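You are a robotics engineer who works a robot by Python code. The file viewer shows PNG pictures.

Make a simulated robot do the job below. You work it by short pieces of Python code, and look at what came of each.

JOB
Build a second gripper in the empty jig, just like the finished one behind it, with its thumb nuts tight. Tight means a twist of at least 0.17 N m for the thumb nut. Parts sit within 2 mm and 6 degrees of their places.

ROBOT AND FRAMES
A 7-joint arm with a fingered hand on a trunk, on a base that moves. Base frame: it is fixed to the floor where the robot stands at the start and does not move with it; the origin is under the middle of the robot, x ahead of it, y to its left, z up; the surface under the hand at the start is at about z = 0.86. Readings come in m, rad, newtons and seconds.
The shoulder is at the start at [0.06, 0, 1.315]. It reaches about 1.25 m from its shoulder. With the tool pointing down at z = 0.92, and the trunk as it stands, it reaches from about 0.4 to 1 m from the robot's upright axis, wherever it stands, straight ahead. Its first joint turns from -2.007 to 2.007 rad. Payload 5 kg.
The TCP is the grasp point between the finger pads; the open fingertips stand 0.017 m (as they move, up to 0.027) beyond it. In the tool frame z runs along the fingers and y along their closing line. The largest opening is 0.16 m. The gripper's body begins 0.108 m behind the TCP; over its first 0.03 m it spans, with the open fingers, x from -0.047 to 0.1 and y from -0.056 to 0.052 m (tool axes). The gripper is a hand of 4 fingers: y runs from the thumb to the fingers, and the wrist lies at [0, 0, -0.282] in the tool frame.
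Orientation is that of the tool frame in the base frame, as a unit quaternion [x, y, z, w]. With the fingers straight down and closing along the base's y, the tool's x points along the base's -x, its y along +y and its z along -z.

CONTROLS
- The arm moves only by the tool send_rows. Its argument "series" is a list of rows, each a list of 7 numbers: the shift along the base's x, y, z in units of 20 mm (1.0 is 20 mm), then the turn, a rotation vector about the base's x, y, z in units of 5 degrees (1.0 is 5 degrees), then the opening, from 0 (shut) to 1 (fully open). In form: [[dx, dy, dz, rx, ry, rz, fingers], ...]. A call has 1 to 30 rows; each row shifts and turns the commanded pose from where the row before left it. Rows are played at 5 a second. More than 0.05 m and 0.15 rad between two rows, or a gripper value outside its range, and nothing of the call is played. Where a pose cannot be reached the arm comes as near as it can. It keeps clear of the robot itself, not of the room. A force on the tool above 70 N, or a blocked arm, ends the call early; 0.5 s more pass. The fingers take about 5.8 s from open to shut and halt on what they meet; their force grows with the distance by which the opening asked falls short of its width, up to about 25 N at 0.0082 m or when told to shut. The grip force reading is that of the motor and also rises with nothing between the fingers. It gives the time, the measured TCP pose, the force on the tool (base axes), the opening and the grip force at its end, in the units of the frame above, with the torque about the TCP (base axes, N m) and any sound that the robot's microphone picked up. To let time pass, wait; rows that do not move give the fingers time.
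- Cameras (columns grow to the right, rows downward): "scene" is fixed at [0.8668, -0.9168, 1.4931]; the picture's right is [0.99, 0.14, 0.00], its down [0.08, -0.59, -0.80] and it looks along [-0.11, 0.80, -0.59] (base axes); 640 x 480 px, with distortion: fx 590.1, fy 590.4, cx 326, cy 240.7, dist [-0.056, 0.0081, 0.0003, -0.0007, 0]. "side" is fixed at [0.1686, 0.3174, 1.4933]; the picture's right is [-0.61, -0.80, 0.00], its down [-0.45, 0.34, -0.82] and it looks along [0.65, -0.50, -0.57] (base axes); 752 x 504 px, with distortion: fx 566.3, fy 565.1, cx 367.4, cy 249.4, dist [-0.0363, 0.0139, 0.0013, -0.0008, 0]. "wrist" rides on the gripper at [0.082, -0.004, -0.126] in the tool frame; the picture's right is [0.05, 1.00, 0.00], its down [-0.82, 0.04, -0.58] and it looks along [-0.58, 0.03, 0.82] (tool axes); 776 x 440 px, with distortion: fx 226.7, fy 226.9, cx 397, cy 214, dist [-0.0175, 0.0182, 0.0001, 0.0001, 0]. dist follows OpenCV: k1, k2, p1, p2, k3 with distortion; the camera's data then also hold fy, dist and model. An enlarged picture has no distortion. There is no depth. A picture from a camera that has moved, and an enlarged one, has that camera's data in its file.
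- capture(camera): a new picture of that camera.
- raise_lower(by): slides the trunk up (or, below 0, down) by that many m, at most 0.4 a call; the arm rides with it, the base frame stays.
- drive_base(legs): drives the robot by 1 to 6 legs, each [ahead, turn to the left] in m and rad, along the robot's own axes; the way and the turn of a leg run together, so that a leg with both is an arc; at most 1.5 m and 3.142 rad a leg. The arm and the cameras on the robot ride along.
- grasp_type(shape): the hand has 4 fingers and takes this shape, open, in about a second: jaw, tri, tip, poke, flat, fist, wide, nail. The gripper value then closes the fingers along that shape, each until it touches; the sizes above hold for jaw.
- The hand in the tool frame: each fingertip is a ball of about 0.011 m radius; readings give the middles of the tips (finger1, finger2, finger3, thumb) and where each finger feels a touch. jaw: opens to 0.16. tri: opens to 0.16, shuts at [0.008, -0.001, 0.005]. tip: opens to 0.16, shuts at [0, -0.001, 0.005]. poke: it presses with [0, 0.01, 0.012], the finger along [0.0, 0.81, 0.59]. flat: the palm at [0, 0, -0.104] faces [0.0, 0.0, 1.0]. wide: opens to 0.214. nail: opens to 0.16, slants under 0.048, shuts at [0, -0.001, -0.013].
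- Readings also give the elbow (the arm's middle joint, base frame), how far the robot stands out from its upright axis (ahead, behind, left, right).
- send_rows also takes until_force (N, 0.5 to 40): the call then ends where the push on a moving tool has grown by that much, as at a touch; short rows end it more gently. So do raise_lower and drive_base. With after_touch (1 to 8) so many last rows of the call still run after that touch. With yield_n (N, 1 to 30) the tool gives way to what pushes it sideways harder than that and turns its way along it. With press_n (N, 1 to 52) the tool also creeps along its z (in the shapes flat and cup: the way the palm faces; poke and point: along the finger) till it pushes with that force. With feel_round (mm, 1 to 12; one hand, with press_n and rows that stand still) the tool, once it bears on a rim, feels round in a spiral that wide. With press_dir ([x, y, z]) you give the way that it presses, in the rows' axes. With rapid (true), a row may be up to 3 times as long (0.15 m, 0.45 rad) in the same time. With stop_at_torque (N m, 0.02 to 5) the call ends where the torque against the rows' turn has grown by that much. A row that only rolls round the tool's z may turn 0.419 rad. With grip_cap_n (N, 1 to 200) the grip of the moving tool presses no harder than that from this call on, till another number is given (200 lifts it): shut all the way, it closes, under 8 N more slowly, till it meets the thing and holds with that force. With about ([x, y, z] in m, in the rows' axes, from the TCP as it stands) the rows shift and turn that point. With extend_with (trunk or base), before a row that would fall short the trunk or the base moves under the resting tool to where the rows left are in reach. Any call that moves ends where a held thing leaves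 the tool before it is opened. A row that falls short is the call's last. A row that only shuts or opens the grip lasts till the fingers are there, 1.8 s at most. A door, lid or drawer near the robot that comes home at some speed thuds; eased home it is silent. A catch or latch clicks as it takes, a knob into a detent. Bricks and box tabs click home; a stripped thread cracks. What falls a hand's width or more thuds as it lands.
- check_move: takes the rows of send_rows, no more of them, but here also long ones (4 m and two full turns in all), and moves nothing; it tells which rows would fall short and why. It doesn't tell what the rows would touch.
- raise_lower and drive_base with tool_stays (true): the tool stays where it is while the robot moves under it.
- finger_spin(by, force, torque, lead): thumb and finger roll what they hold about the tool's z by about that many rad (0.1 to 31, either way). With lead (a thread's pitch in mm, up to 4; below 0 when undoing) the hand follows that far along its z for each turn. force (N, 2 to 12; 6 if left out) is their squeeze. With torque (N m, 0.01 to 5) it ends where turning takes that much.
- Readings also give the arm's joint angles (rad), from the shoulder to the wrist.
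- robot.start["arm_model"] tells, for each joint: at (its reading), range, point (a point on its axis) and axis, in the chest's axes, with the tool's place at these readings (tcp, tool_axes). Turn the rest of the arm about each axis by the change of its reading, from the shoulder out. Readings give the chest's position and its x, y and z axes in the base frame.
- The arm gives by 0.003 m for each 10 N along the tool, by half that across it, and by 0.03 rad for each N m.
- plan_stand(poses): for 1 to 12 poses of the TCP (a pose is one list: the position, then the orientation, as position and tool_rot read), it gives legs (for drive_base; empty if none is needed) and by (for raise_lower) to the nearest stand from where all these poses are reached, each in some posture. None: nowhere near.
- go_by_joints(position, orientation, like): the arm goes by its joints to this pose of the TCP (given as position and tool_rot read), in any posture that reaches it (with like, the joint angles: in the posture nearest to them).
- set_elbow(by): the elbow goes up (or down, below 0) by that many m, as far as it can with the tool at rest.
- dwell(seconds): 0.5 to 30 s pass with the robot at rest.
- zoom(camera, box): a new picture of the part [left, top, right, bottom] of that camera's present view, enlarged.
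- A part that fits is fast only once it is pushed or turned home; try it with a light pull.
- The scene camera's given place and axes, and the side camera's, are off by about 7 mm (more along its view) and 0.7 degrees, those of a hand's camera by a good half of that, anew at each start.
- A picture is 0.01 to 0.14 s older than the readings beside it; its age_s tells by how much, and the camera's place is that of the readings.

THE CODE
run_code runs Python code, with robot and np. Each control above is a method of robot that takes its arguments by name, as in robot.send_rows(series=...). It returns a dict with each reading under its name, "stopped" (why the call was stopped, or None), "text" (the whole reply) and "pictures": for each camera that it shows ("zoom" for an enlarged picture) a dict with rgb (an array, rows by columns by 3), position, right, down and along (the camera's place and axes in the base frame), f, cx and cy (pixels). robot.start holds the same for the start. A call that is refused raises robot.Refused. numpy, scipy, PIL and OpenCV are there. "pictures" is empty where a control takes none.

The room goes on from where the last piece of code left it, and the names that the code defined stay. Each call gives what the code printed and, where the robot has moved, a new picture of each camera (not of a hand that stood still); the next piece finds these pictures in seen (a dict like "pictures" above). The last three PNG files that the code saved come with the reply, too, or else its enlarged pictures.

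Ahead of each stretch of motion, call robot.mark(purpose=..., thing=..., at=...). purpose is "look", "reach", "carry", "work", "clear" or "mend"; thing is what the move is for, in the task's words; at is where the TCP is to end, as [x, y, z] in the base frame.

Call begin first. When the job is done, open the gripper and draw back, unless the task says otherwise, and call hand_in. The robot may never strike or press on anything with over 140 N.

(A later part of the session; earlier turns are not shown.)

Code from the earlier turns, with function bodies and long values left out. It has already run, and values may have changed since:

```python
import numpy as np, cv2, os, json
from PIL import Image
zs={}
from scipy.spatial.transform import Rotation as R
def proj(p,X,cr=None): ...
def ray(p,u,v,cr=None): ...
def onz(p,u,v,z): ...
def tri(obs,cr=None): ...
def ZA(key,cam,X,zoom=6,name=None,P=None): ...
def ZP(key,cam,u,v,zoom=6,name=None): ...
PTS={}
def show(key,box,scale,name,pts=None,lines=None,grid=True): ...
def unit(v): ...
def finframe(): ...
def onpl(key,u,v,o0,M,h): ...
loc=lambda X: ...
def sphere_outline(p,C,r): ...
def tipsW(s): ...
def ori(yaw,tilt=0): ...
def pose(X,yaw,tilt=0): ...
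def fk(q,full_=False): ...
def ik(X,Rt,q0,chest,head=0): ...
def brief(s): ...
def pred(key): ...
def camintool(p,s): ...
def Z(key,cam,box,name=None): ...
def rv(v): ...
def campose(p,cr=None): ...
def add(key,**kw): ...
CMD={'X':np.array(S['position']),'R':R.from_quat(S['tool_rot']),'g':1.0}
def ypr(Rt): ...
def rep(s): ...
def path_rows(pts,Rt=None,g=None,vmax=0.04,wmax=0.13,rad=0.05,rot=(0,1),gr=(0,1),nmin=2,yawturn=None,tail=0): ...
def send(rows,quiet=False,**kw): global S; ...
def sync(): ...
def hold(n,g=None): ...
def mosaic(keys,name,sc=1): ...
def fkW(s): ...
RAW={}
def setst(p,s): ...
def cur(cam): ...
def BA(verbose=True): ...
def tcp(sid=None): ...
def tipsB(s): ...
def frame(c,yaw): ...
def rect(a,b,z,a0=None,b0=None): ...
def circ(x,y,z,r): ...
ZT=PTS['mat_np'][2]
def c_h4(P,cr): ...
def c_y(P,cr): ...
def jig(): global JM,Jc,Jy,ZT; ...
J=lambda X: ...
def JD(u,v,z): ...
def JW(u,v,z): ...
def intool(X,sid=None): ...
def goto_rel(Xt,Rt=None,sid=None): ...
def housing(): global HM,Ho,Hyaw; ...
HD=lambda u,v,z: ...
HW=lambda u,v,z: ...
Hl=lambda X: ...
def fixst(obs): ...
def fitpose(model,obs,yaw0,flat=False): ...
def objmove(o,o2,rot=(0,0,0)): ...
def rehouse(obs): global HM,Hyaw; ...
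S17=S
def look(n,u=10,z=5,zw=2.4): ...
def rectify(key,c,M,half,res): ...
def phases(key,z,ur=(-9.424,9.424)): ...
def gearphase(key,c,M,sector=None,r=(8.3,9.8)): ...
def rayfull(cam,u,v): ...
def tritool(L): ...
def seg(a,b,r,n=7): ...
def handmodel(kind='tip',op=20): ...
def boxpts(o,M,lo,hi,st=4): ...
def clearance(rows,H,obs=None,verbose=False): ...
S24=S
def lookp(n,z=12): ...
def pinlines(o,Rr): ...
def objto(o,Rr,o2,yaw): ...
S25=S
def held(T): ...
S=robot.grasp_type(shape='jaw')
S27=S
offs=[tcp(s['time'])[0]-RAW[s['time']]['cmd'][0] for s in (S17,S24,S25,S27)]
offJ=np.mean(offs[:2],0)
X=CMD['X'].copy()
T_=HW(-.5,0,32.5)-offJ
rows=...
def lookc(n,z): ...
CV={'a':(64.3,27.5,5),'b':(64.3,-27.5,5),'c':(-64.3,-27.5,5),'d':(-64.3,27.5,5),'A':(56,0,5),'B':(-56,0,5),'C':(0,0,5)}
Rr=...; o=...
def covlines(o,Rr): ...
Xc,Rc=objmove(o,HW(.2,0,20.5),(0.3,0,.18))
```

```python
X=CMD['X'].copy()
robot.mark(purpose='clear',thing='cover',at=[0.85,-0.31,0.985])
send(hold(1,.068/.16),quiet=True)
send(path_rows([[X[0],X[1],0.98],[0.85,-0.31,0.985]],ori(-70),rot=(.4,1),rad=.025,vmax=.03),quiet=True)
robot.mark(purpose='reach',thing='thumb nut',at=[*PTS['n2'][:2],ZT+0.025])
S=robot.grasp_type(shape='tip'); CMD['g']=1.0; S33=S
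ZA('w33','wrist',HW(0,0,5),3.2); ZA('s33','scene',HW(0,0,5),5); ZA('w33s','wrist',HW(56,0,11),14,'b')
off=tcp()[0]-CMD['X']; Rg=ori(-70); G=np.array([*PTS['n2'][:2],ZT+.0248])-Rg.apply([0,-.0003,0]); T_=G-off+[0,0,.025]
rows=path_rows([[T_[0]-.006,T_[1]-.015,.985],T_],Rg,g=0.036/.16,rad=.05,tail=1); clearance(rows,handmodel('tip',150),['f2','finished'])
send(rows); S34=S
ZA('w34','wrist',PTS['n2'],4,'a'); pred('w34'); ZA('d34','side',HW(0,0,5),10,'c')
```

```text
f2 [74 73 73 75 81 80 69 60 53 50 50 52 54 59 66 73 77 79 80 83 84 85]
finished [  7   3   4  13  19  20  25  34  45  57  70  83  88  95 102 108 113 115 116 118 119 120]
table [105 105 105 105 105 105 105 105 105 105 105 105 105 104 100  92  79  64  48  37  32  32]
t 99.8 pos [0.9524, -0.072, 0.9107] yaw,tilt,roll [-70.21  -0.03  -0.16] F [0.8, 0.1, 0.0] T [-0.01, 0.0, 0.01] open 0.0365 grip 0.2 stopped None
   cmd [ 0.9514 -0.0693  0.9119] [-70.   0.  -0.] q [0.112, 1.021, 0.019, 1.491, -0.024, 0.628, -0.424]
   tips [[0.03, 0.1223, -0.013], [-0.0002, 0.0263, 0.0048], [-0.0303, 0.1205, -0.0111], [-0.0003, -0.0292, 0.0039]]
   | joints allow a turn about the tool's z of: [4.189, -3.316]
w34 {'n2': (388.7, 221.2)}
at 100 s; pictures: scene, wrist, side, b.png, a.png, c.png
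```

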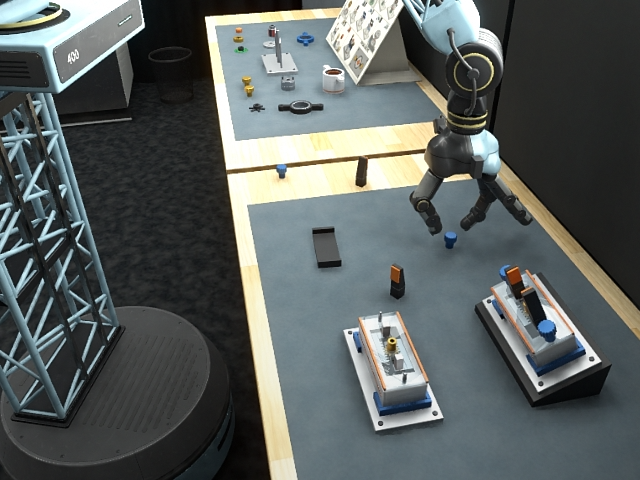

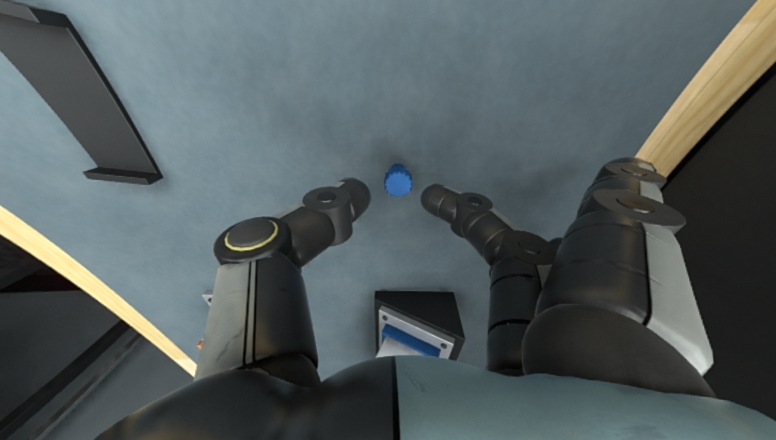

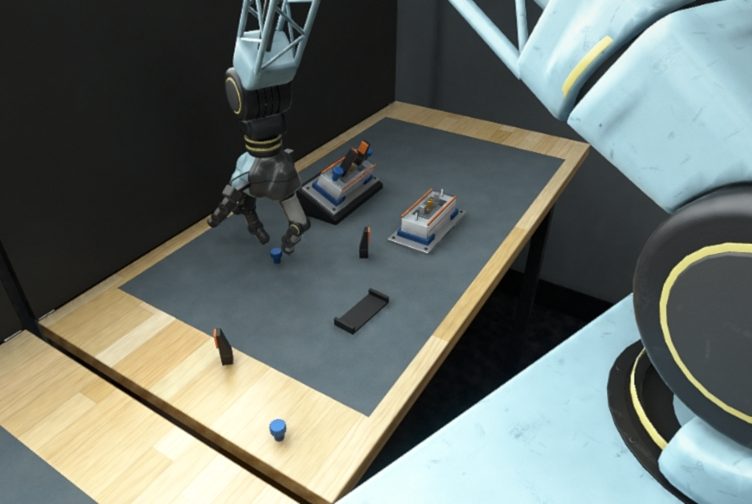

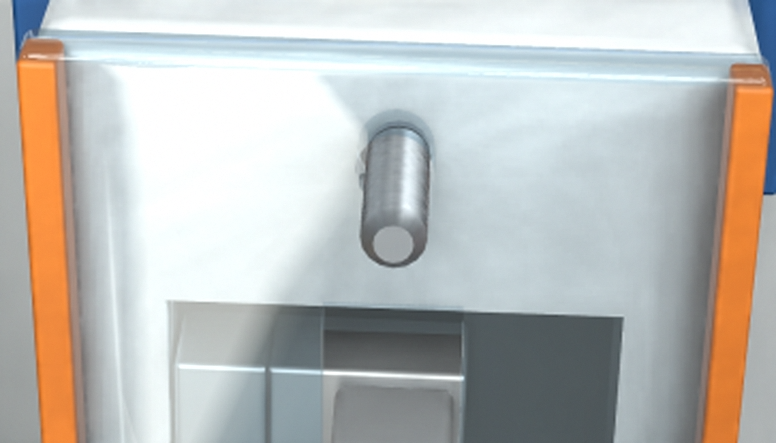

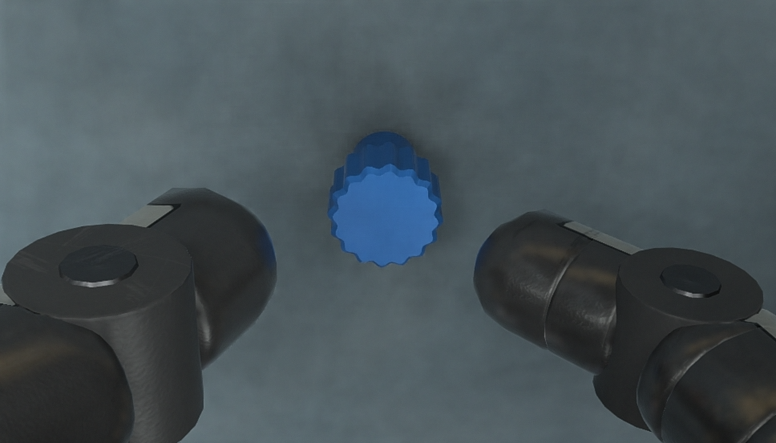

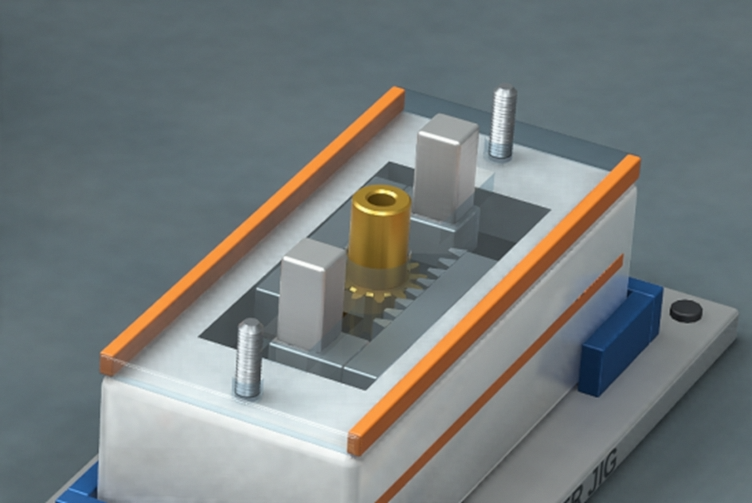

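```python
ZP('F_si2','side',345,180,6); a=zs['F_si']['rgb'].astype(int); b=zs['F_si2']['rgb'].astype(int)
Image.fromarray(np.hstack([b,np.clip(abs(a-b)*3,0,255)]).astype(np.uint8)).save('b.png')
ZA('s34','scene',HW(0,0,5),5); ZA('st34','side',HW(56,0,10),20); ZA('st34s','scene',HW(-56,0,10),20)
f=frame([*PTS['n2'][:2],ZT],0); NL=[circ(0,0,0,6.5),circ(0,0,14,11),circ(0,0,25,11)]
im=show('f2_sc',(426,25,546,155),4,None,lines=[f(L) for L in NL])
Image.fromarray(np.hstack([im[:480],zs['st34']['rgb'][:480,250:500],zs['st34s']['rgb'][:480,200:450]])).save('c.png')
fixst({'w34':{'n2':(385.3,219.3)}})
Xc,Rc=goto_rel(G,Rg); print(Xc-CMD['X'])
send(path_rows([Xc+[0,0,.012],Xc],g=0.029/.16,vmax=.008,rad=.004,tail=1)); S35=S
ZA('w35','wrist',PTS['n2'],4,'a'); pred('w35'); print(intool(PTS['n2']))
```

```text
station [ 0.7  -0.04  0.17] [-0. -0.  0.] res [0.1 0.1]
[ 0.0013 -0.0007 -0.0255]
t 101.4 pos [0.9546, -0.072, 0.8851] yaw,tilt,roll [-70.21   0.16  -0.03] F [0.2, 0.1, 0.3] T [0.03, 0.03, 0.01] open 0.0313 grip 0.1 stopped None
   cmd [ 0.9527 -0.07    0.8864] [-70.   0.  -0.] q [0.112, 1.065, 0.019, 1.468, -0.026, 0.607, -0.424]
   tips [[0.0299, 0.1232, -0.0148], [-0.0001, 0.0262, 0.0064], [-0.0297, 0.1252, -0.0157], [0.0, -0.0274, 0.0038]]
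   | joints allow a turn about the tool's z of: [4.189, -3.316]
w35 {'n2': (391.8, 222.0)}
[-0.0001 -0.0005 -0.0018]
at 101 s; pictures: scene, wrist, side, b.png, c.png, a.png
```

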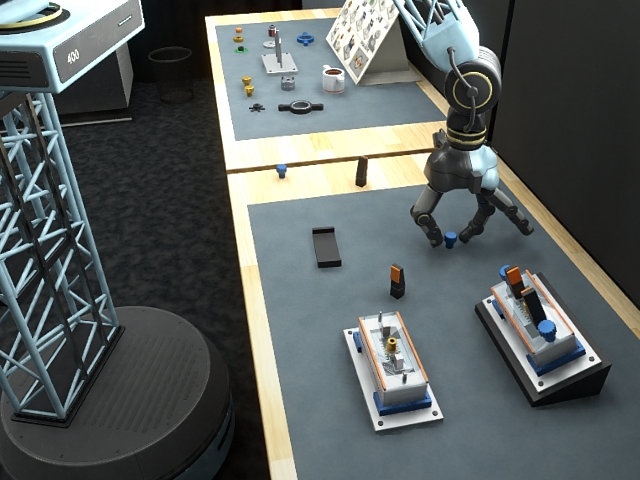

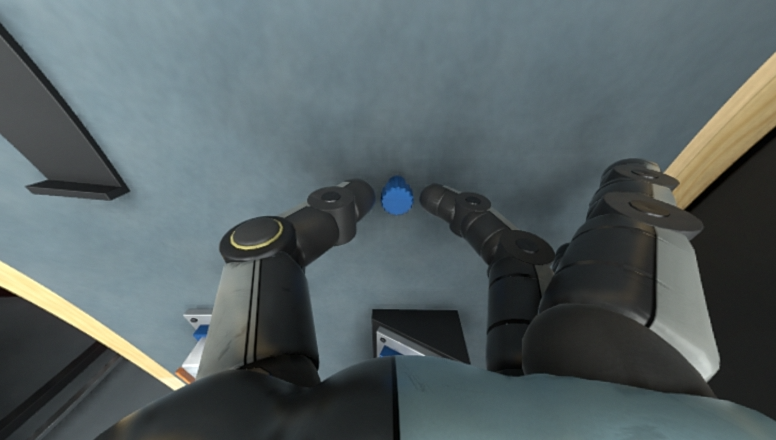

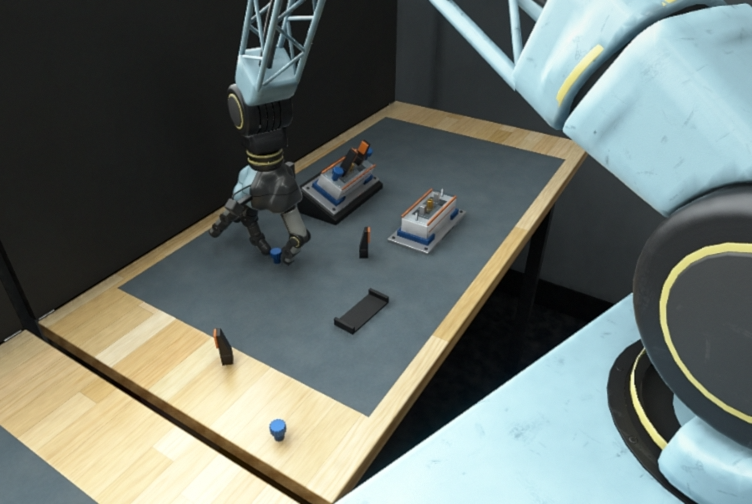

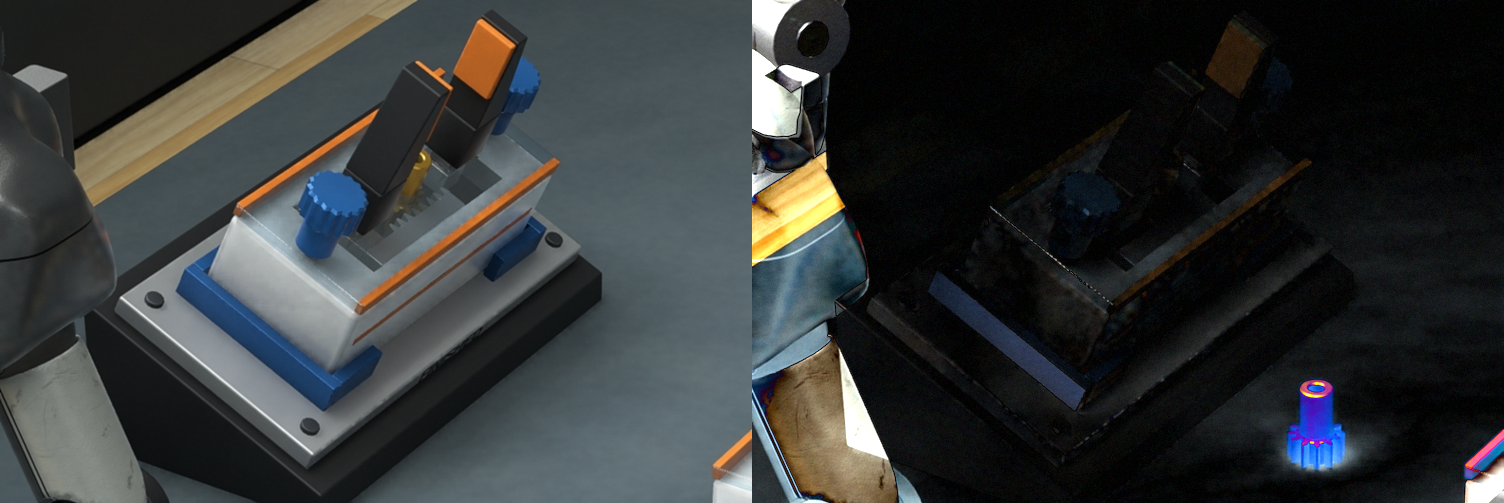

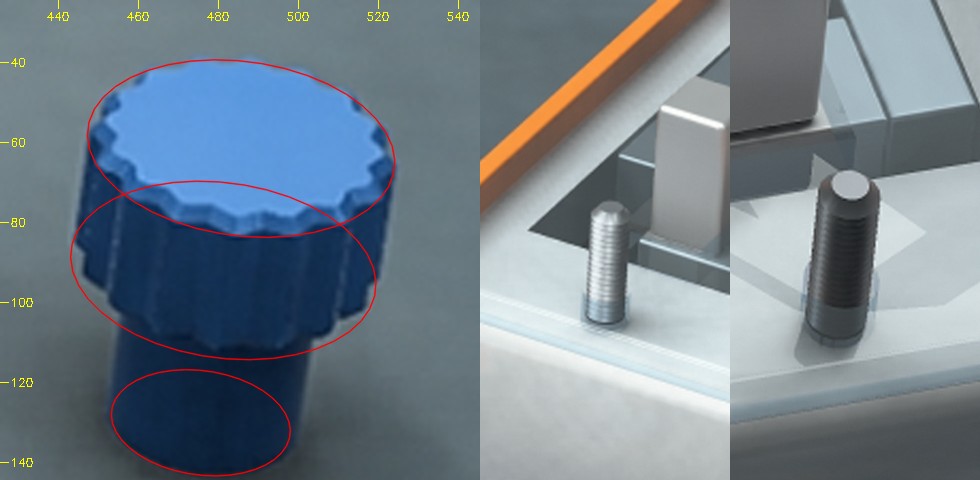

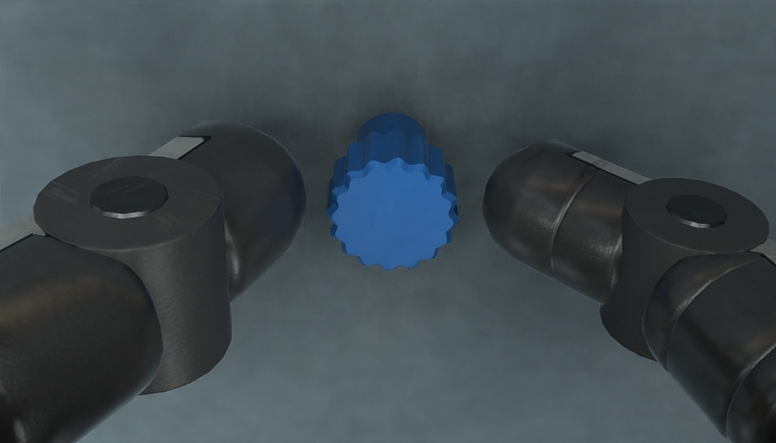

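```python
send(hold(1,.008/.16)+hold(1,.008/.16),grip_cap_n=8); S36=S
ZA('w36','wrist',PTS['n2'],4)
assert S['finger_force']>5 and S['opening']>.015
robot.mark(purpose='carry',thing='thumb nut',at=HW(-56,0,38).tolist())
offJ=np.array([.0022,-.0023,-.0004])
X=CMD['X'].copy(); T_=HW(-55.7,0,22+24.5)-offJ
rows=path_rows([[X[0]-.004,X[1]-.004,.985],[*(HW(150,-15,0)-offJ)[:2],.985],[T_[0],T_[1],.985],T_],ori(Hyaw-180+.3),rot=(.2,.85),rad=.06,vmax=.035,tail=2)
clearance(rows,handmodel('tip',20),['f2','finished'])
zz=np.arange(6,15,.02); pr=[]
for k,n in (('st34','NA'),('st34s','NB')):
    c=PTS[n].copy(); d=campose(zs[k])[0]-c; d[2]=0; X_=np.array([[*(c+unit(d)*.0025)[:2],Ho[2]+z/1000] for z in zz]); uv=proj(zs[k],X_).astype(np.float32)
    g=cv2.remap(zs[k]['rgb'].mean(2).astype(np.float32),uv[None,:,0],uv[None,:,1],cv2.INTER_CUBIC)[0]; g=g-np.polyval(np.polyfit(zz,g,3),zz); ps_=np.arange(.5,2.5,.01)
    print('pitch',ps_[np.argmax([abs(np.sum(g*np.exp(2j*np.pi*zz/p))) for p in ps_])])
```

```text
t 102.7 pos [0.9548, -0.0721, 0.8852] yaw,tilt,roll [-70.21  -0.03  -0.16] F [-0.3, 0.3, -0.7] T [0.0, -0.01, 0.01] open 0.0192 grip 8.4 stopped None
   cmd [ 0.9527 -0.07    0.8864] [-70.   0.  -0.] q [0.112, 1.065, 0.019, 1.468, -0.026, 0.607, -0.424]
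   tips [[0.0299, 0.1099, -0.0029], [0.0, 0.0189, 0.006], [-0.0297, 0.1097, -0.0029], [-0.0001, -0.0214, 0.0033]]
   | mean force: [-0.07, 0.06, -0.25]
   | touch: [-, [-0.0004, 0.011, 0.0068], -, [-0.0005, -0.0117, 0.0043]]
   | joints allow a turn about the tool's z of: [4.189, -3.316]
f2 [101 103 109 108  85  62  49  46  43  43  54  68  88 111 137 158 162 162 162]
finished [119 119 118 116 109 102  84  69  52  38  17  10  12  14  18  20  26  29  29]
table [ 10  25  51  81 100 105 105 105 105 105 105 105 105 105 101  87  76  76  76]
pitch 0.8000000000000003
pitch 0.7900000000000003
at 103 s; pictures: scene, wrist, side, 247_zoom.png
```

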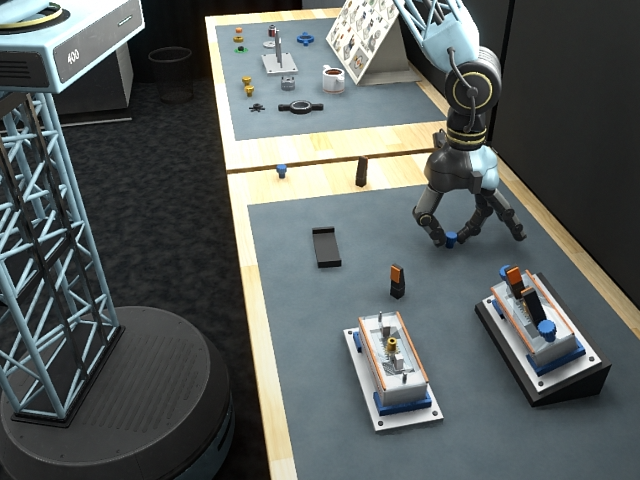

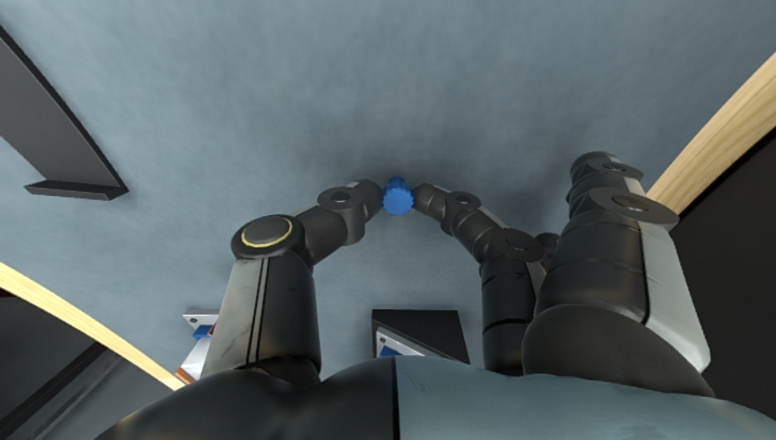

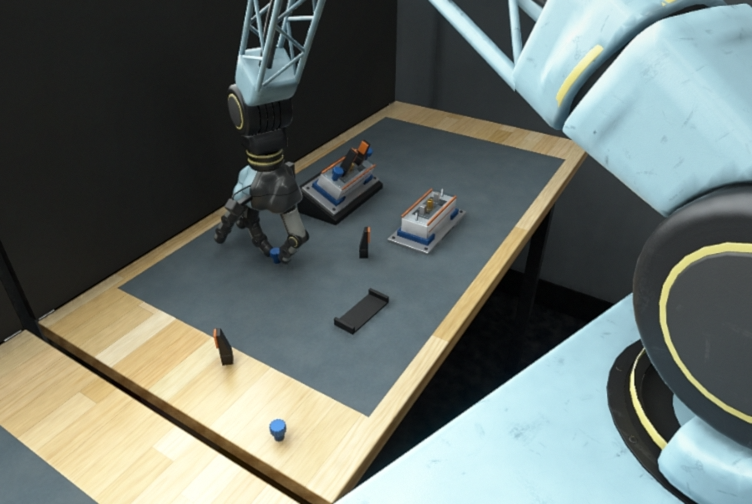

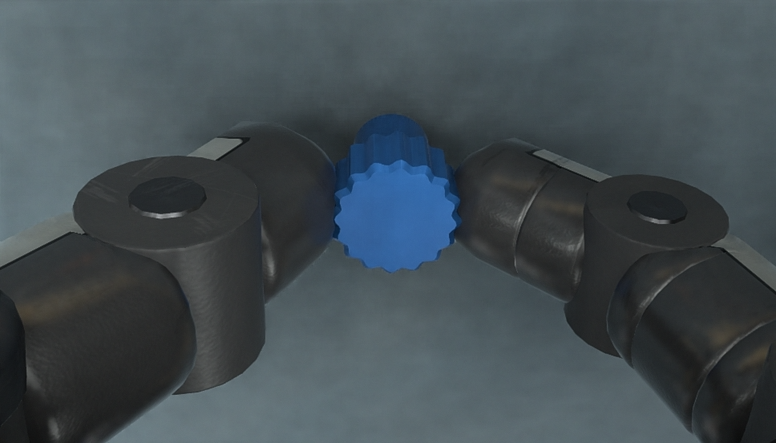

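```python
rows=path_rows([[X[0]-.004,X[1]-.004,.975],[*(HW(150,0,0)-offJ)[:2],.975],[T_[0],T_[1],.972],T_],ori(Hyaw-180+.3),rot=(.2,.85),rad=.05,vmax=.035,tail=2)
clearance(rows,np.vstack([handmodel('tip',20),[[0,0,.018,.01]]]))
send(rows); S37=S
def lookn(n,u,z):
    ZA('w%d'%n,'wrist',HW(u+(22 if u<0 else 0),0,z),2.4,'a'); ZA('s%d'%n,'scene',HW(u,0,z),9,'b'); ZA('d%d'%n,'side',HW(u,0,z),14,'c')
lookn(37,-56,26); pred('w37')
```

```text
finished [119 119 117 111 102  95  77  63  49  40  21  21  21  22  24  26  29  29]
f2 [101 103 109  96  69  47  29  27  28  40  47  67  92 121 149 162 162 162]
work [204 206 210 196 169 143 123 104  80  49  23  16  15  14  12   1   1   1]
table [ 1 16 43 72 84 85 85 85 85 85 84 84 83 82 77 66 66 66]
t 106.5 pos [0.8855, -0.4301, 0.9545] yaw,tilt,roll [-70.21   0.09   0.07] F [0.1, -0.2, 0.0] T [0.01, -0.02, 0.01] open 0.0193 grip 7.9 stopped None
   cmd [ 0.8839 -0.4287  0.9557] [-69.81   0.    -0.  ] q [0.59, 1.04, 0.044, 1.314, -0.054, 0.789, -0.871]
   tips [[0.0298, 0.0985, 0.0033], [0.0, 0.0189, 0.006], [-0.0304, 0.0997, 0.0029], [-0.0001, -0.0214, 0.0033]]
   | mean force: [-0.51, -0.19, -0.52]
   | touch: [-, [-0.0004, 0.0116, 0.0059], -, [-0.0002, -0.0108, 0.0049]]
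   | joints allow a turn about the tool's z of: [4.538, -2.618]
w37 {'jb_nm': (297.6, 265.4), 'pinion': (773.7, 42.4), 'jb_fm': (465.4, 271.3), 'h5B': (388.7, 313.8), 'h5P': (398.4, 94.1), 'h5c': (453.3, 246.9), 'h5d': (325.5, 242.5), 'HB': (387.3, 275.0), 'HP': (395.6, 76.3), 'Hc': (445.9, 216.8), 'Hd': (331.2, 212.5), 'NB': (384.3, 274.9), 'NP': (393.1, 76.2), 'Nc': (443.1, 216.9), 'Nd': (328.5, 212.0)}
at 107 s; pictures: scene, wrist, side, a.png, b.png, c.png
```

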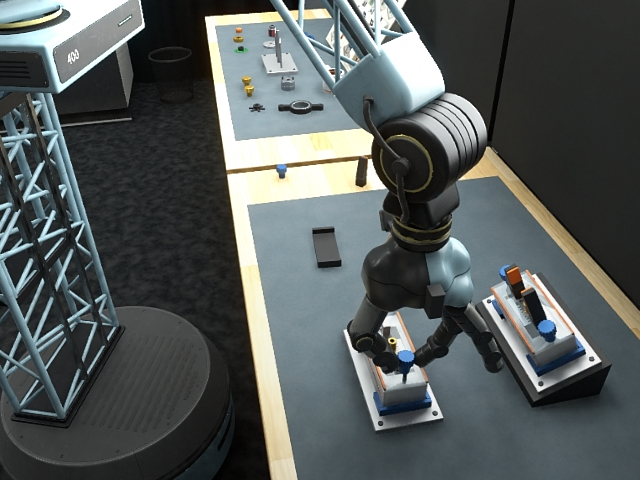

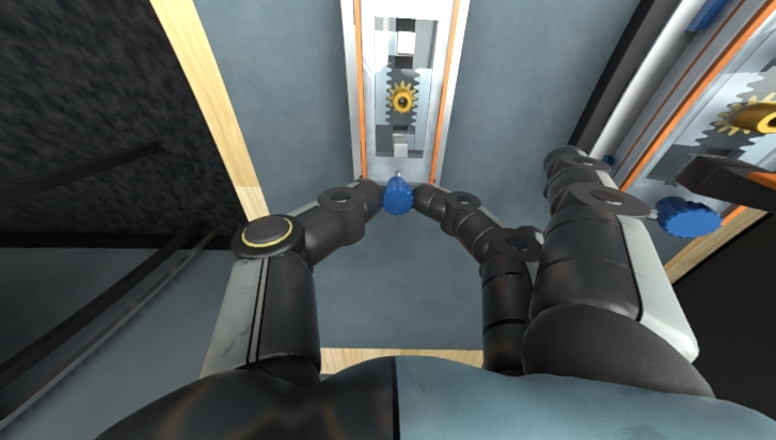

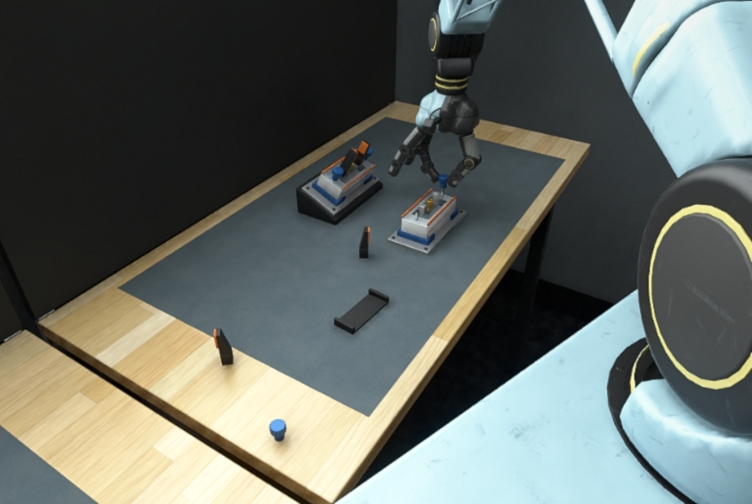

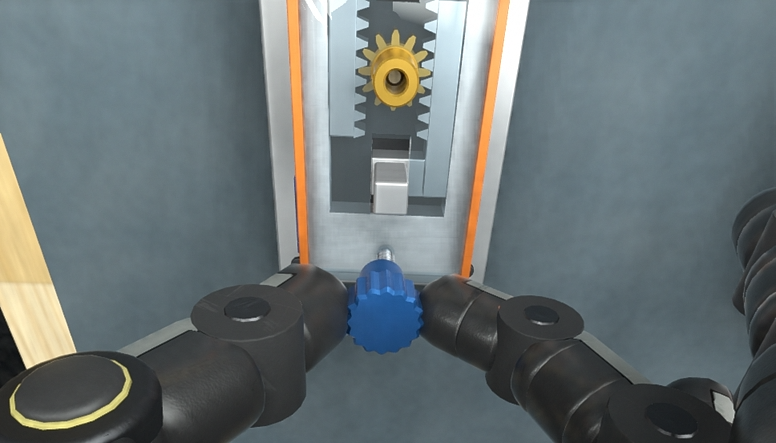

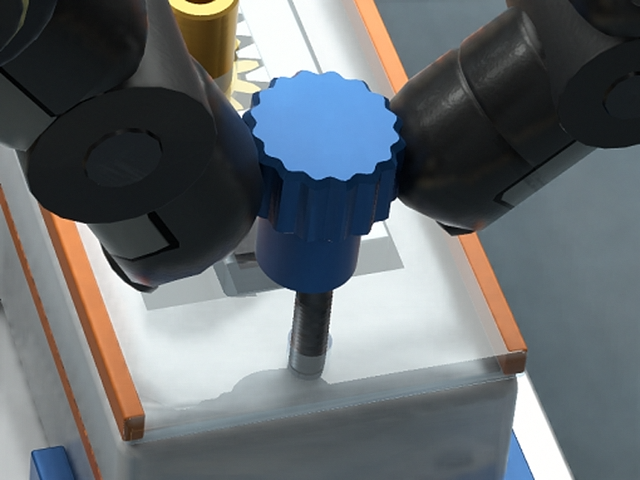

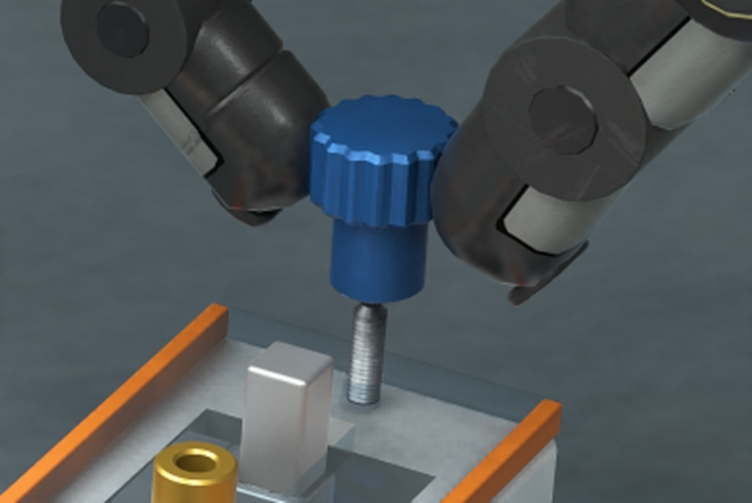

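```python
NT={'top':(0,0,25.7),'bot':(0,0,0)}
def fitnut(obs):
    t=tri({k:v['top'] for k,v in obs.items() if 'top' in v}); b=tri({k:v['bot'] for k,v in obs.items() if 'bot' in v}); z=unit(t[0]-b[0])@HM
    print('top',Hl(t[0]),np.round(t[1],2),'bot',Hl(b[0]),np.round(b[1],2),'rot u,v',np.round(np.degrees([-z[1],z[0]]),2))
    return b[0],R.align_vectors([HM@z],[[0,0,1]])[0]
def nutlines(o,Rr,n): return [o+Rr.apply(L/1000) for L in [circ(0,0,0.3,6.9),circ(0,0,14.5,11),circ(0,0,25,11)]]+[(frame([*PTS[n][:2],Ho[2]],0)(circ(0,0,z,2.5)),(0,255,0)) for z in (0,15.8)]
def shownut(n,o,Rr,st):
    ims=[]
    for k,sc in (('s',2.2),('d',2.2),('w',5.5)):
        p=zs[k+str(n)]; u,v=proj(p,(o+Rr.apply([0,0,.0257])+[*PTS[st][:2],Ho[2]])/2).astype(int); w,h=int(220/sc),int(440/sc); H_=p['rgb'].shape[0]; v=min(max(v,h),H_-h)
        ims.append(cv2.resize(show(k+str(n),(u-w,v-h,u+w,v+h),sc,None,lines=nutlines(o,Rr,st)),(440,880)))
    Image.fromarray(np.hstack(ims)).save('a.png')
fixst({'w37':{'Nc':(444.5,217),'Nd':(329.5,212),'NP':(395,77.5)}})
o,Rr=fitnut({'s37':dict(top=(325.5,124.5),bot=(307,254)),'d37':dict(top=(384,126),bot=(377.5,281.5)),'w37':dict(top=(384.5,324))})
print(Hl(PTS['NB'])); shownut(37,o,Rr,'NB')
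```

```text
station [-0.49  0.05  0.31] [-0.    0.    0.01] res [-0.2  0.3  0.4  0.4 -0.3 -0.6]
top [-54.7    0.46  47.27] [0.04 0.12 0.15] bot [-54.82   1.25  21.69] [0.13 0.13] rot u,v [1.77 0.27]
[-55.65  -0.    16.74]
at 107 s; pictures: a.png
```

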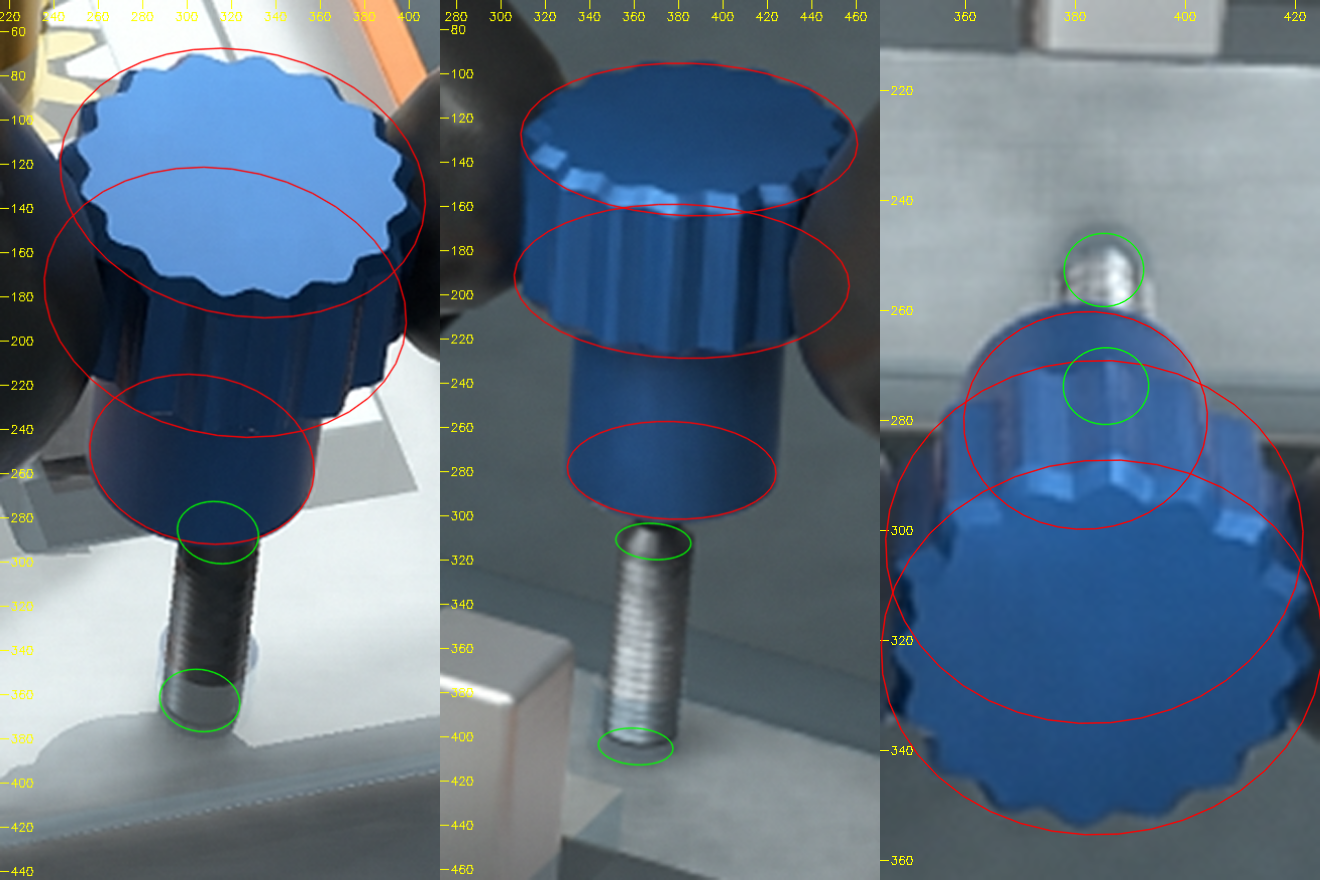

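```python
Xc,Rc=objmove(o,HW(-55.65,.15,18.3),(-1.0,-.2,0))
send(path_rows([Xc+[0,0,.001],Xc-[0,0,.011]],Rc,vmax=.0012,rad=.0007,rot=(0,.2)),until_force=3); S38=S
lookn(38,-56,22)
```

```text
t 109.8 pos [0.8879, -0.4311, 0.9412] yaw,tilt,roll [-69.89  -0.05  -0.73] F [-0.9, 0.2, 0.9] T [0.03, 0.01, 0.0] open 0.0194 grip 8.6 stopped None
   cmd [ 0.8849 -0.4293  0.9413] [-69.81   0.19  -1.  ] q [0.597, 1.058, 0.051, 1.312, -0.052, 0.763, -0.881]
   tips [[0.0298, 0.0985, 0.0033], [0.0, 0.0189, 0.006], [-0.0304, 0.0997, 0.0029], [-0.0001, -0.022, 0.004]]
   | touch: [-, [-0.0004, 0.0111, 0.0066], -, [0.0, -0.0107, 0.0037]]
   | joints allow a turn about the tool's z of: [4.538, -2.618]
at 110 s; pictures: scene, wrist, side, a.png, b.png, c.png
```

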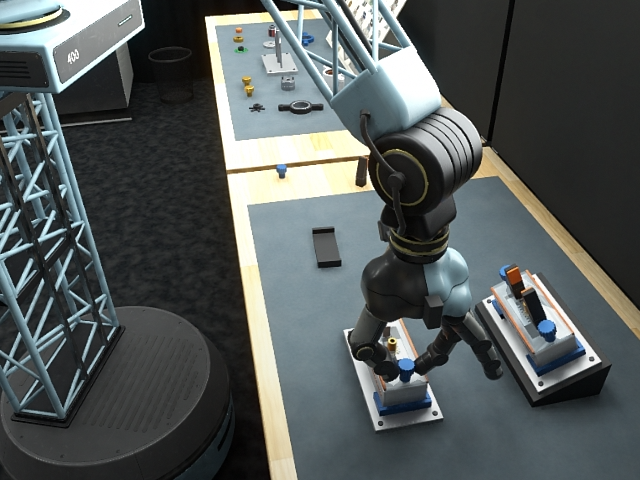

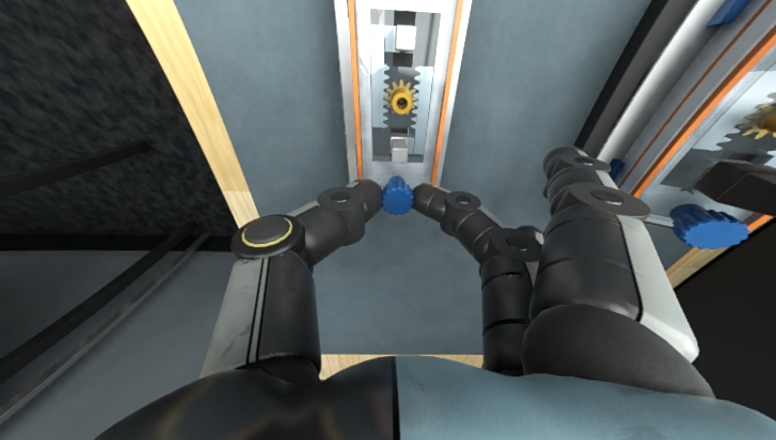

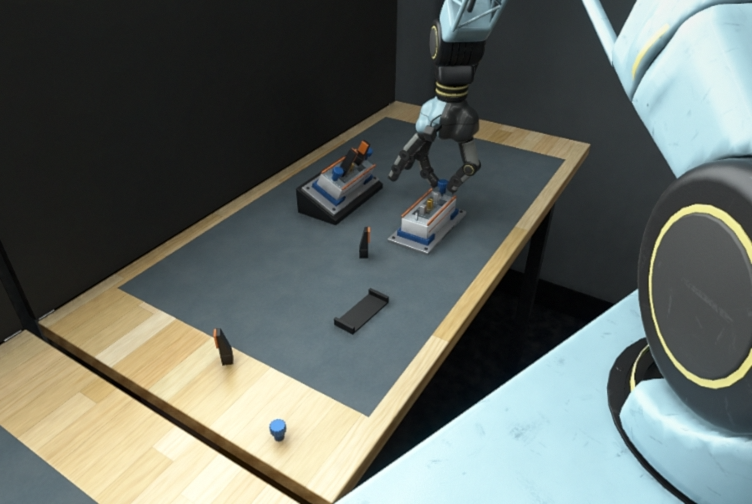

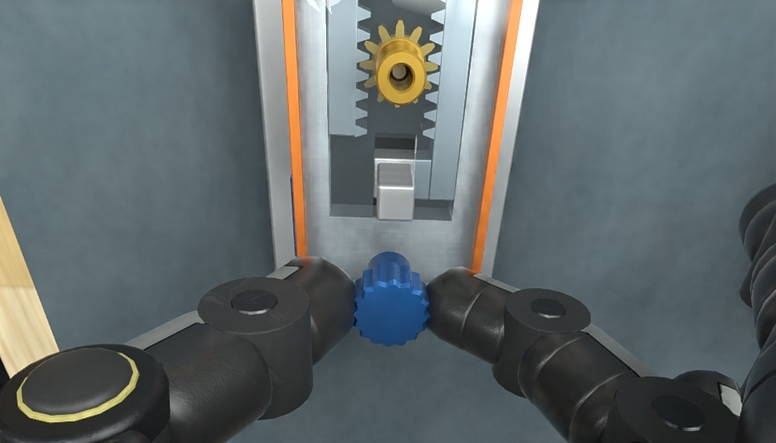

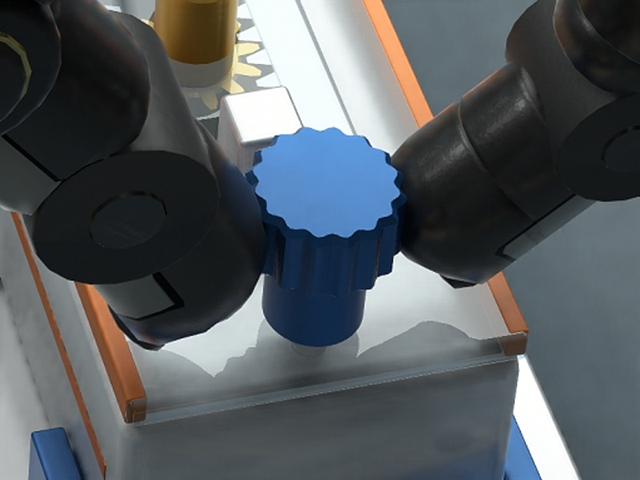

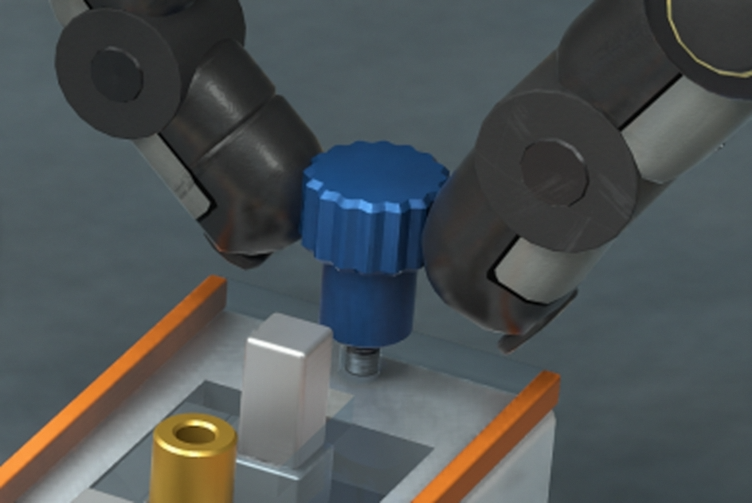

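```python
fixst({'w38':{'Nc':(452,222),'Nd':(329.5,216),'NP':(400.5,72)}})
o,Rr=fitnut({'s38':dict(top=(326.5,181.5),bot=(312,309)),'d38':dict(top=(376,172),bot=(366,326.5)),'w38':dict(top=(391,316.5))})
print(intool(o),intool(o+Rr.apply([0,0,.0257]))); shownut(38,o,Rr,'NB')
```

```text
station [-0.76 -0.43  0.1 ] [-0.    0.    0.03] res [ 0.2 -0.3  0.2  0.5 -0.6 -0.1]
top [-56.06  -0.3   34.03] [0.12 0.26 0.27] bot [-56.31  -0.15   8.17] [0.03 0.03] rot u,v [0.34 0.56]
[-0.0001 -0.0002  0.0236] [ 0.0001  0.0002 -0.0021]
at 110 s; pictures: a.png
```

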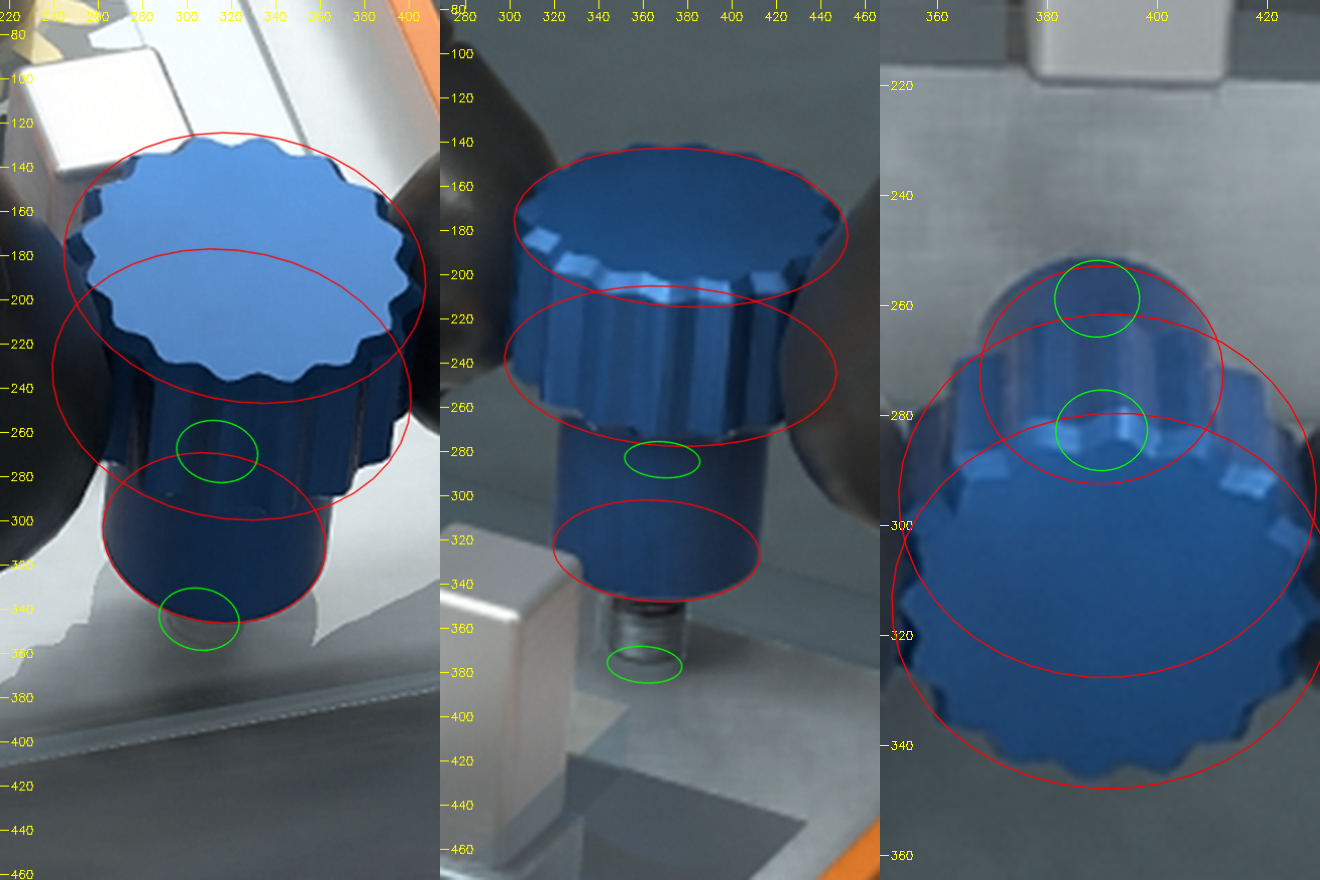

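```python
robot.mark(purpose='work',thing='thumb nut',at=HW(-56,0,29).tolist())
send(path_rows([CMD['X']+HD(0.25,0.15,-.6)],nmin=2,tail=2),until_force=4); S39=S
ZA('s39','scene',HW(-56,0,22),9,'b'); ZA('d39','side',HW(-56,0,22),14,'c')
```

```text
t 110.9 pos [0.8875, -0.4312, 0.9407] yaw,tilt,roll [-69.8    0.24  -0.95] F [0.5, 1.4, 3.4] T [0.05, -0.08, 0.0] open 0.0195 grip 7.8 stopped None
   cmd [ 0.8847 -0.4292  0.9407] [-69.81   0.19  -1.  ] q [0.604, 1.059, 0.058, 1.311, -0.049, 0.766, -0.888]
   tips [[0.0298, 0.0985, 0.0033], [0.0, 0.0189, 0.006], [-0.0304, 0.0997, 0.0029], [-0.0003, -0.0208, 0.0029]]
   | mean force: [0.58, 0.71, 1.99]
   | touch: [-, [0.0, 0.0109, 0.0059], -, [-0.0001, -0.0114, 0.0028]]
   | joints allow a turn about the tool's z of: [4.538, -2.618]
at 111 s; pictures: scene, wrist, side, b.png, c.png
```

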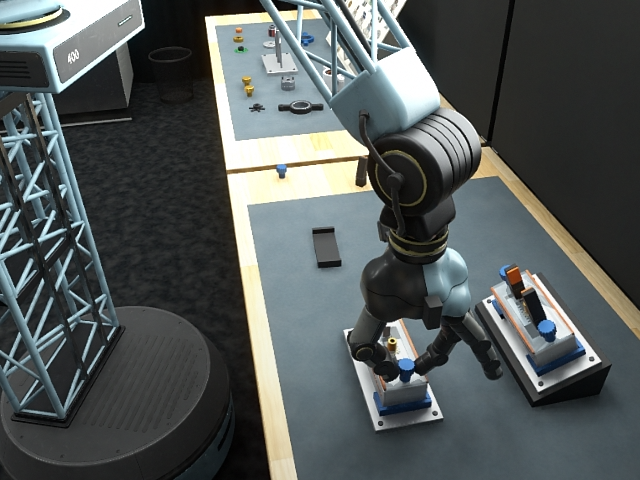

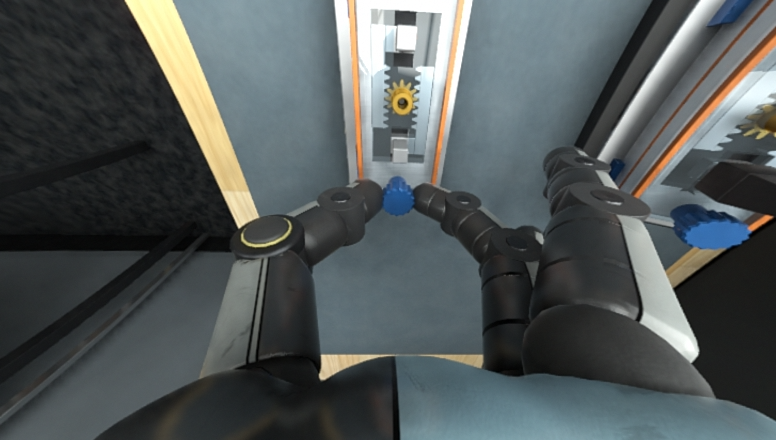

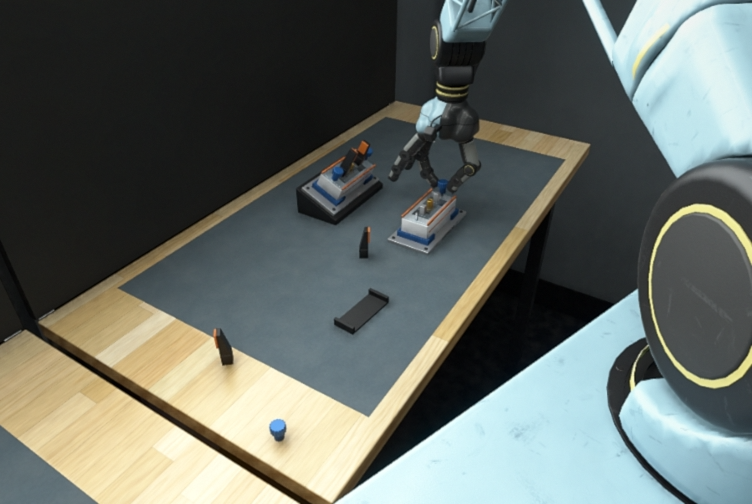

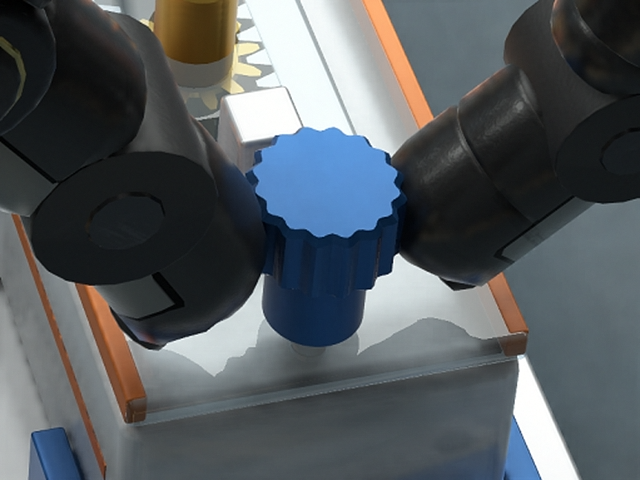

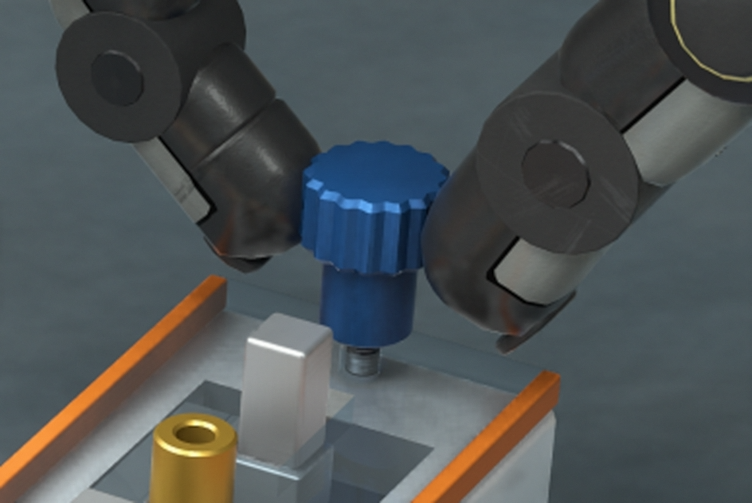

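```python
S=robot.finger_spin(by=6.3,force=6,torque=0.08,lead=0.8); rep(S); S40=S
lookn(40,-56,22)
```

```text
t 126.0 pos [0.8859, -0.4317, 0.9426] yaw,tilt,roll [-137.91    0.77    0.07] F [-0.3, -0.3, 0.4] T [0.01, -0.02, 0.0] open 0.0289 grip 0.0 stopped the twist at the wrist rose to the torque asked for
   cmd [ 0.8847 -0.4292  0.9407] [-69.81   0.19  -1.  ] q [0.454, 1.066, -0.197, 1.311, 0.265, 0.789, 0.101]
   tips [[0.0297, 0.1237, -0.0136], [0.0001, 0.0251, 0.007], [-0.0301, 0.1227, -0.0139], [0.0004, -0.027, 0.0034]]
   | mean force: [-0.9, -0.48, 0.52]
   | fingers rolled: 2.164
   | strokes: 3
   | stopped: the twist at the wrist rose to the torque asked for
at 126 s; pictures: scene, wrist, side, a.png, b.png, c.png
```

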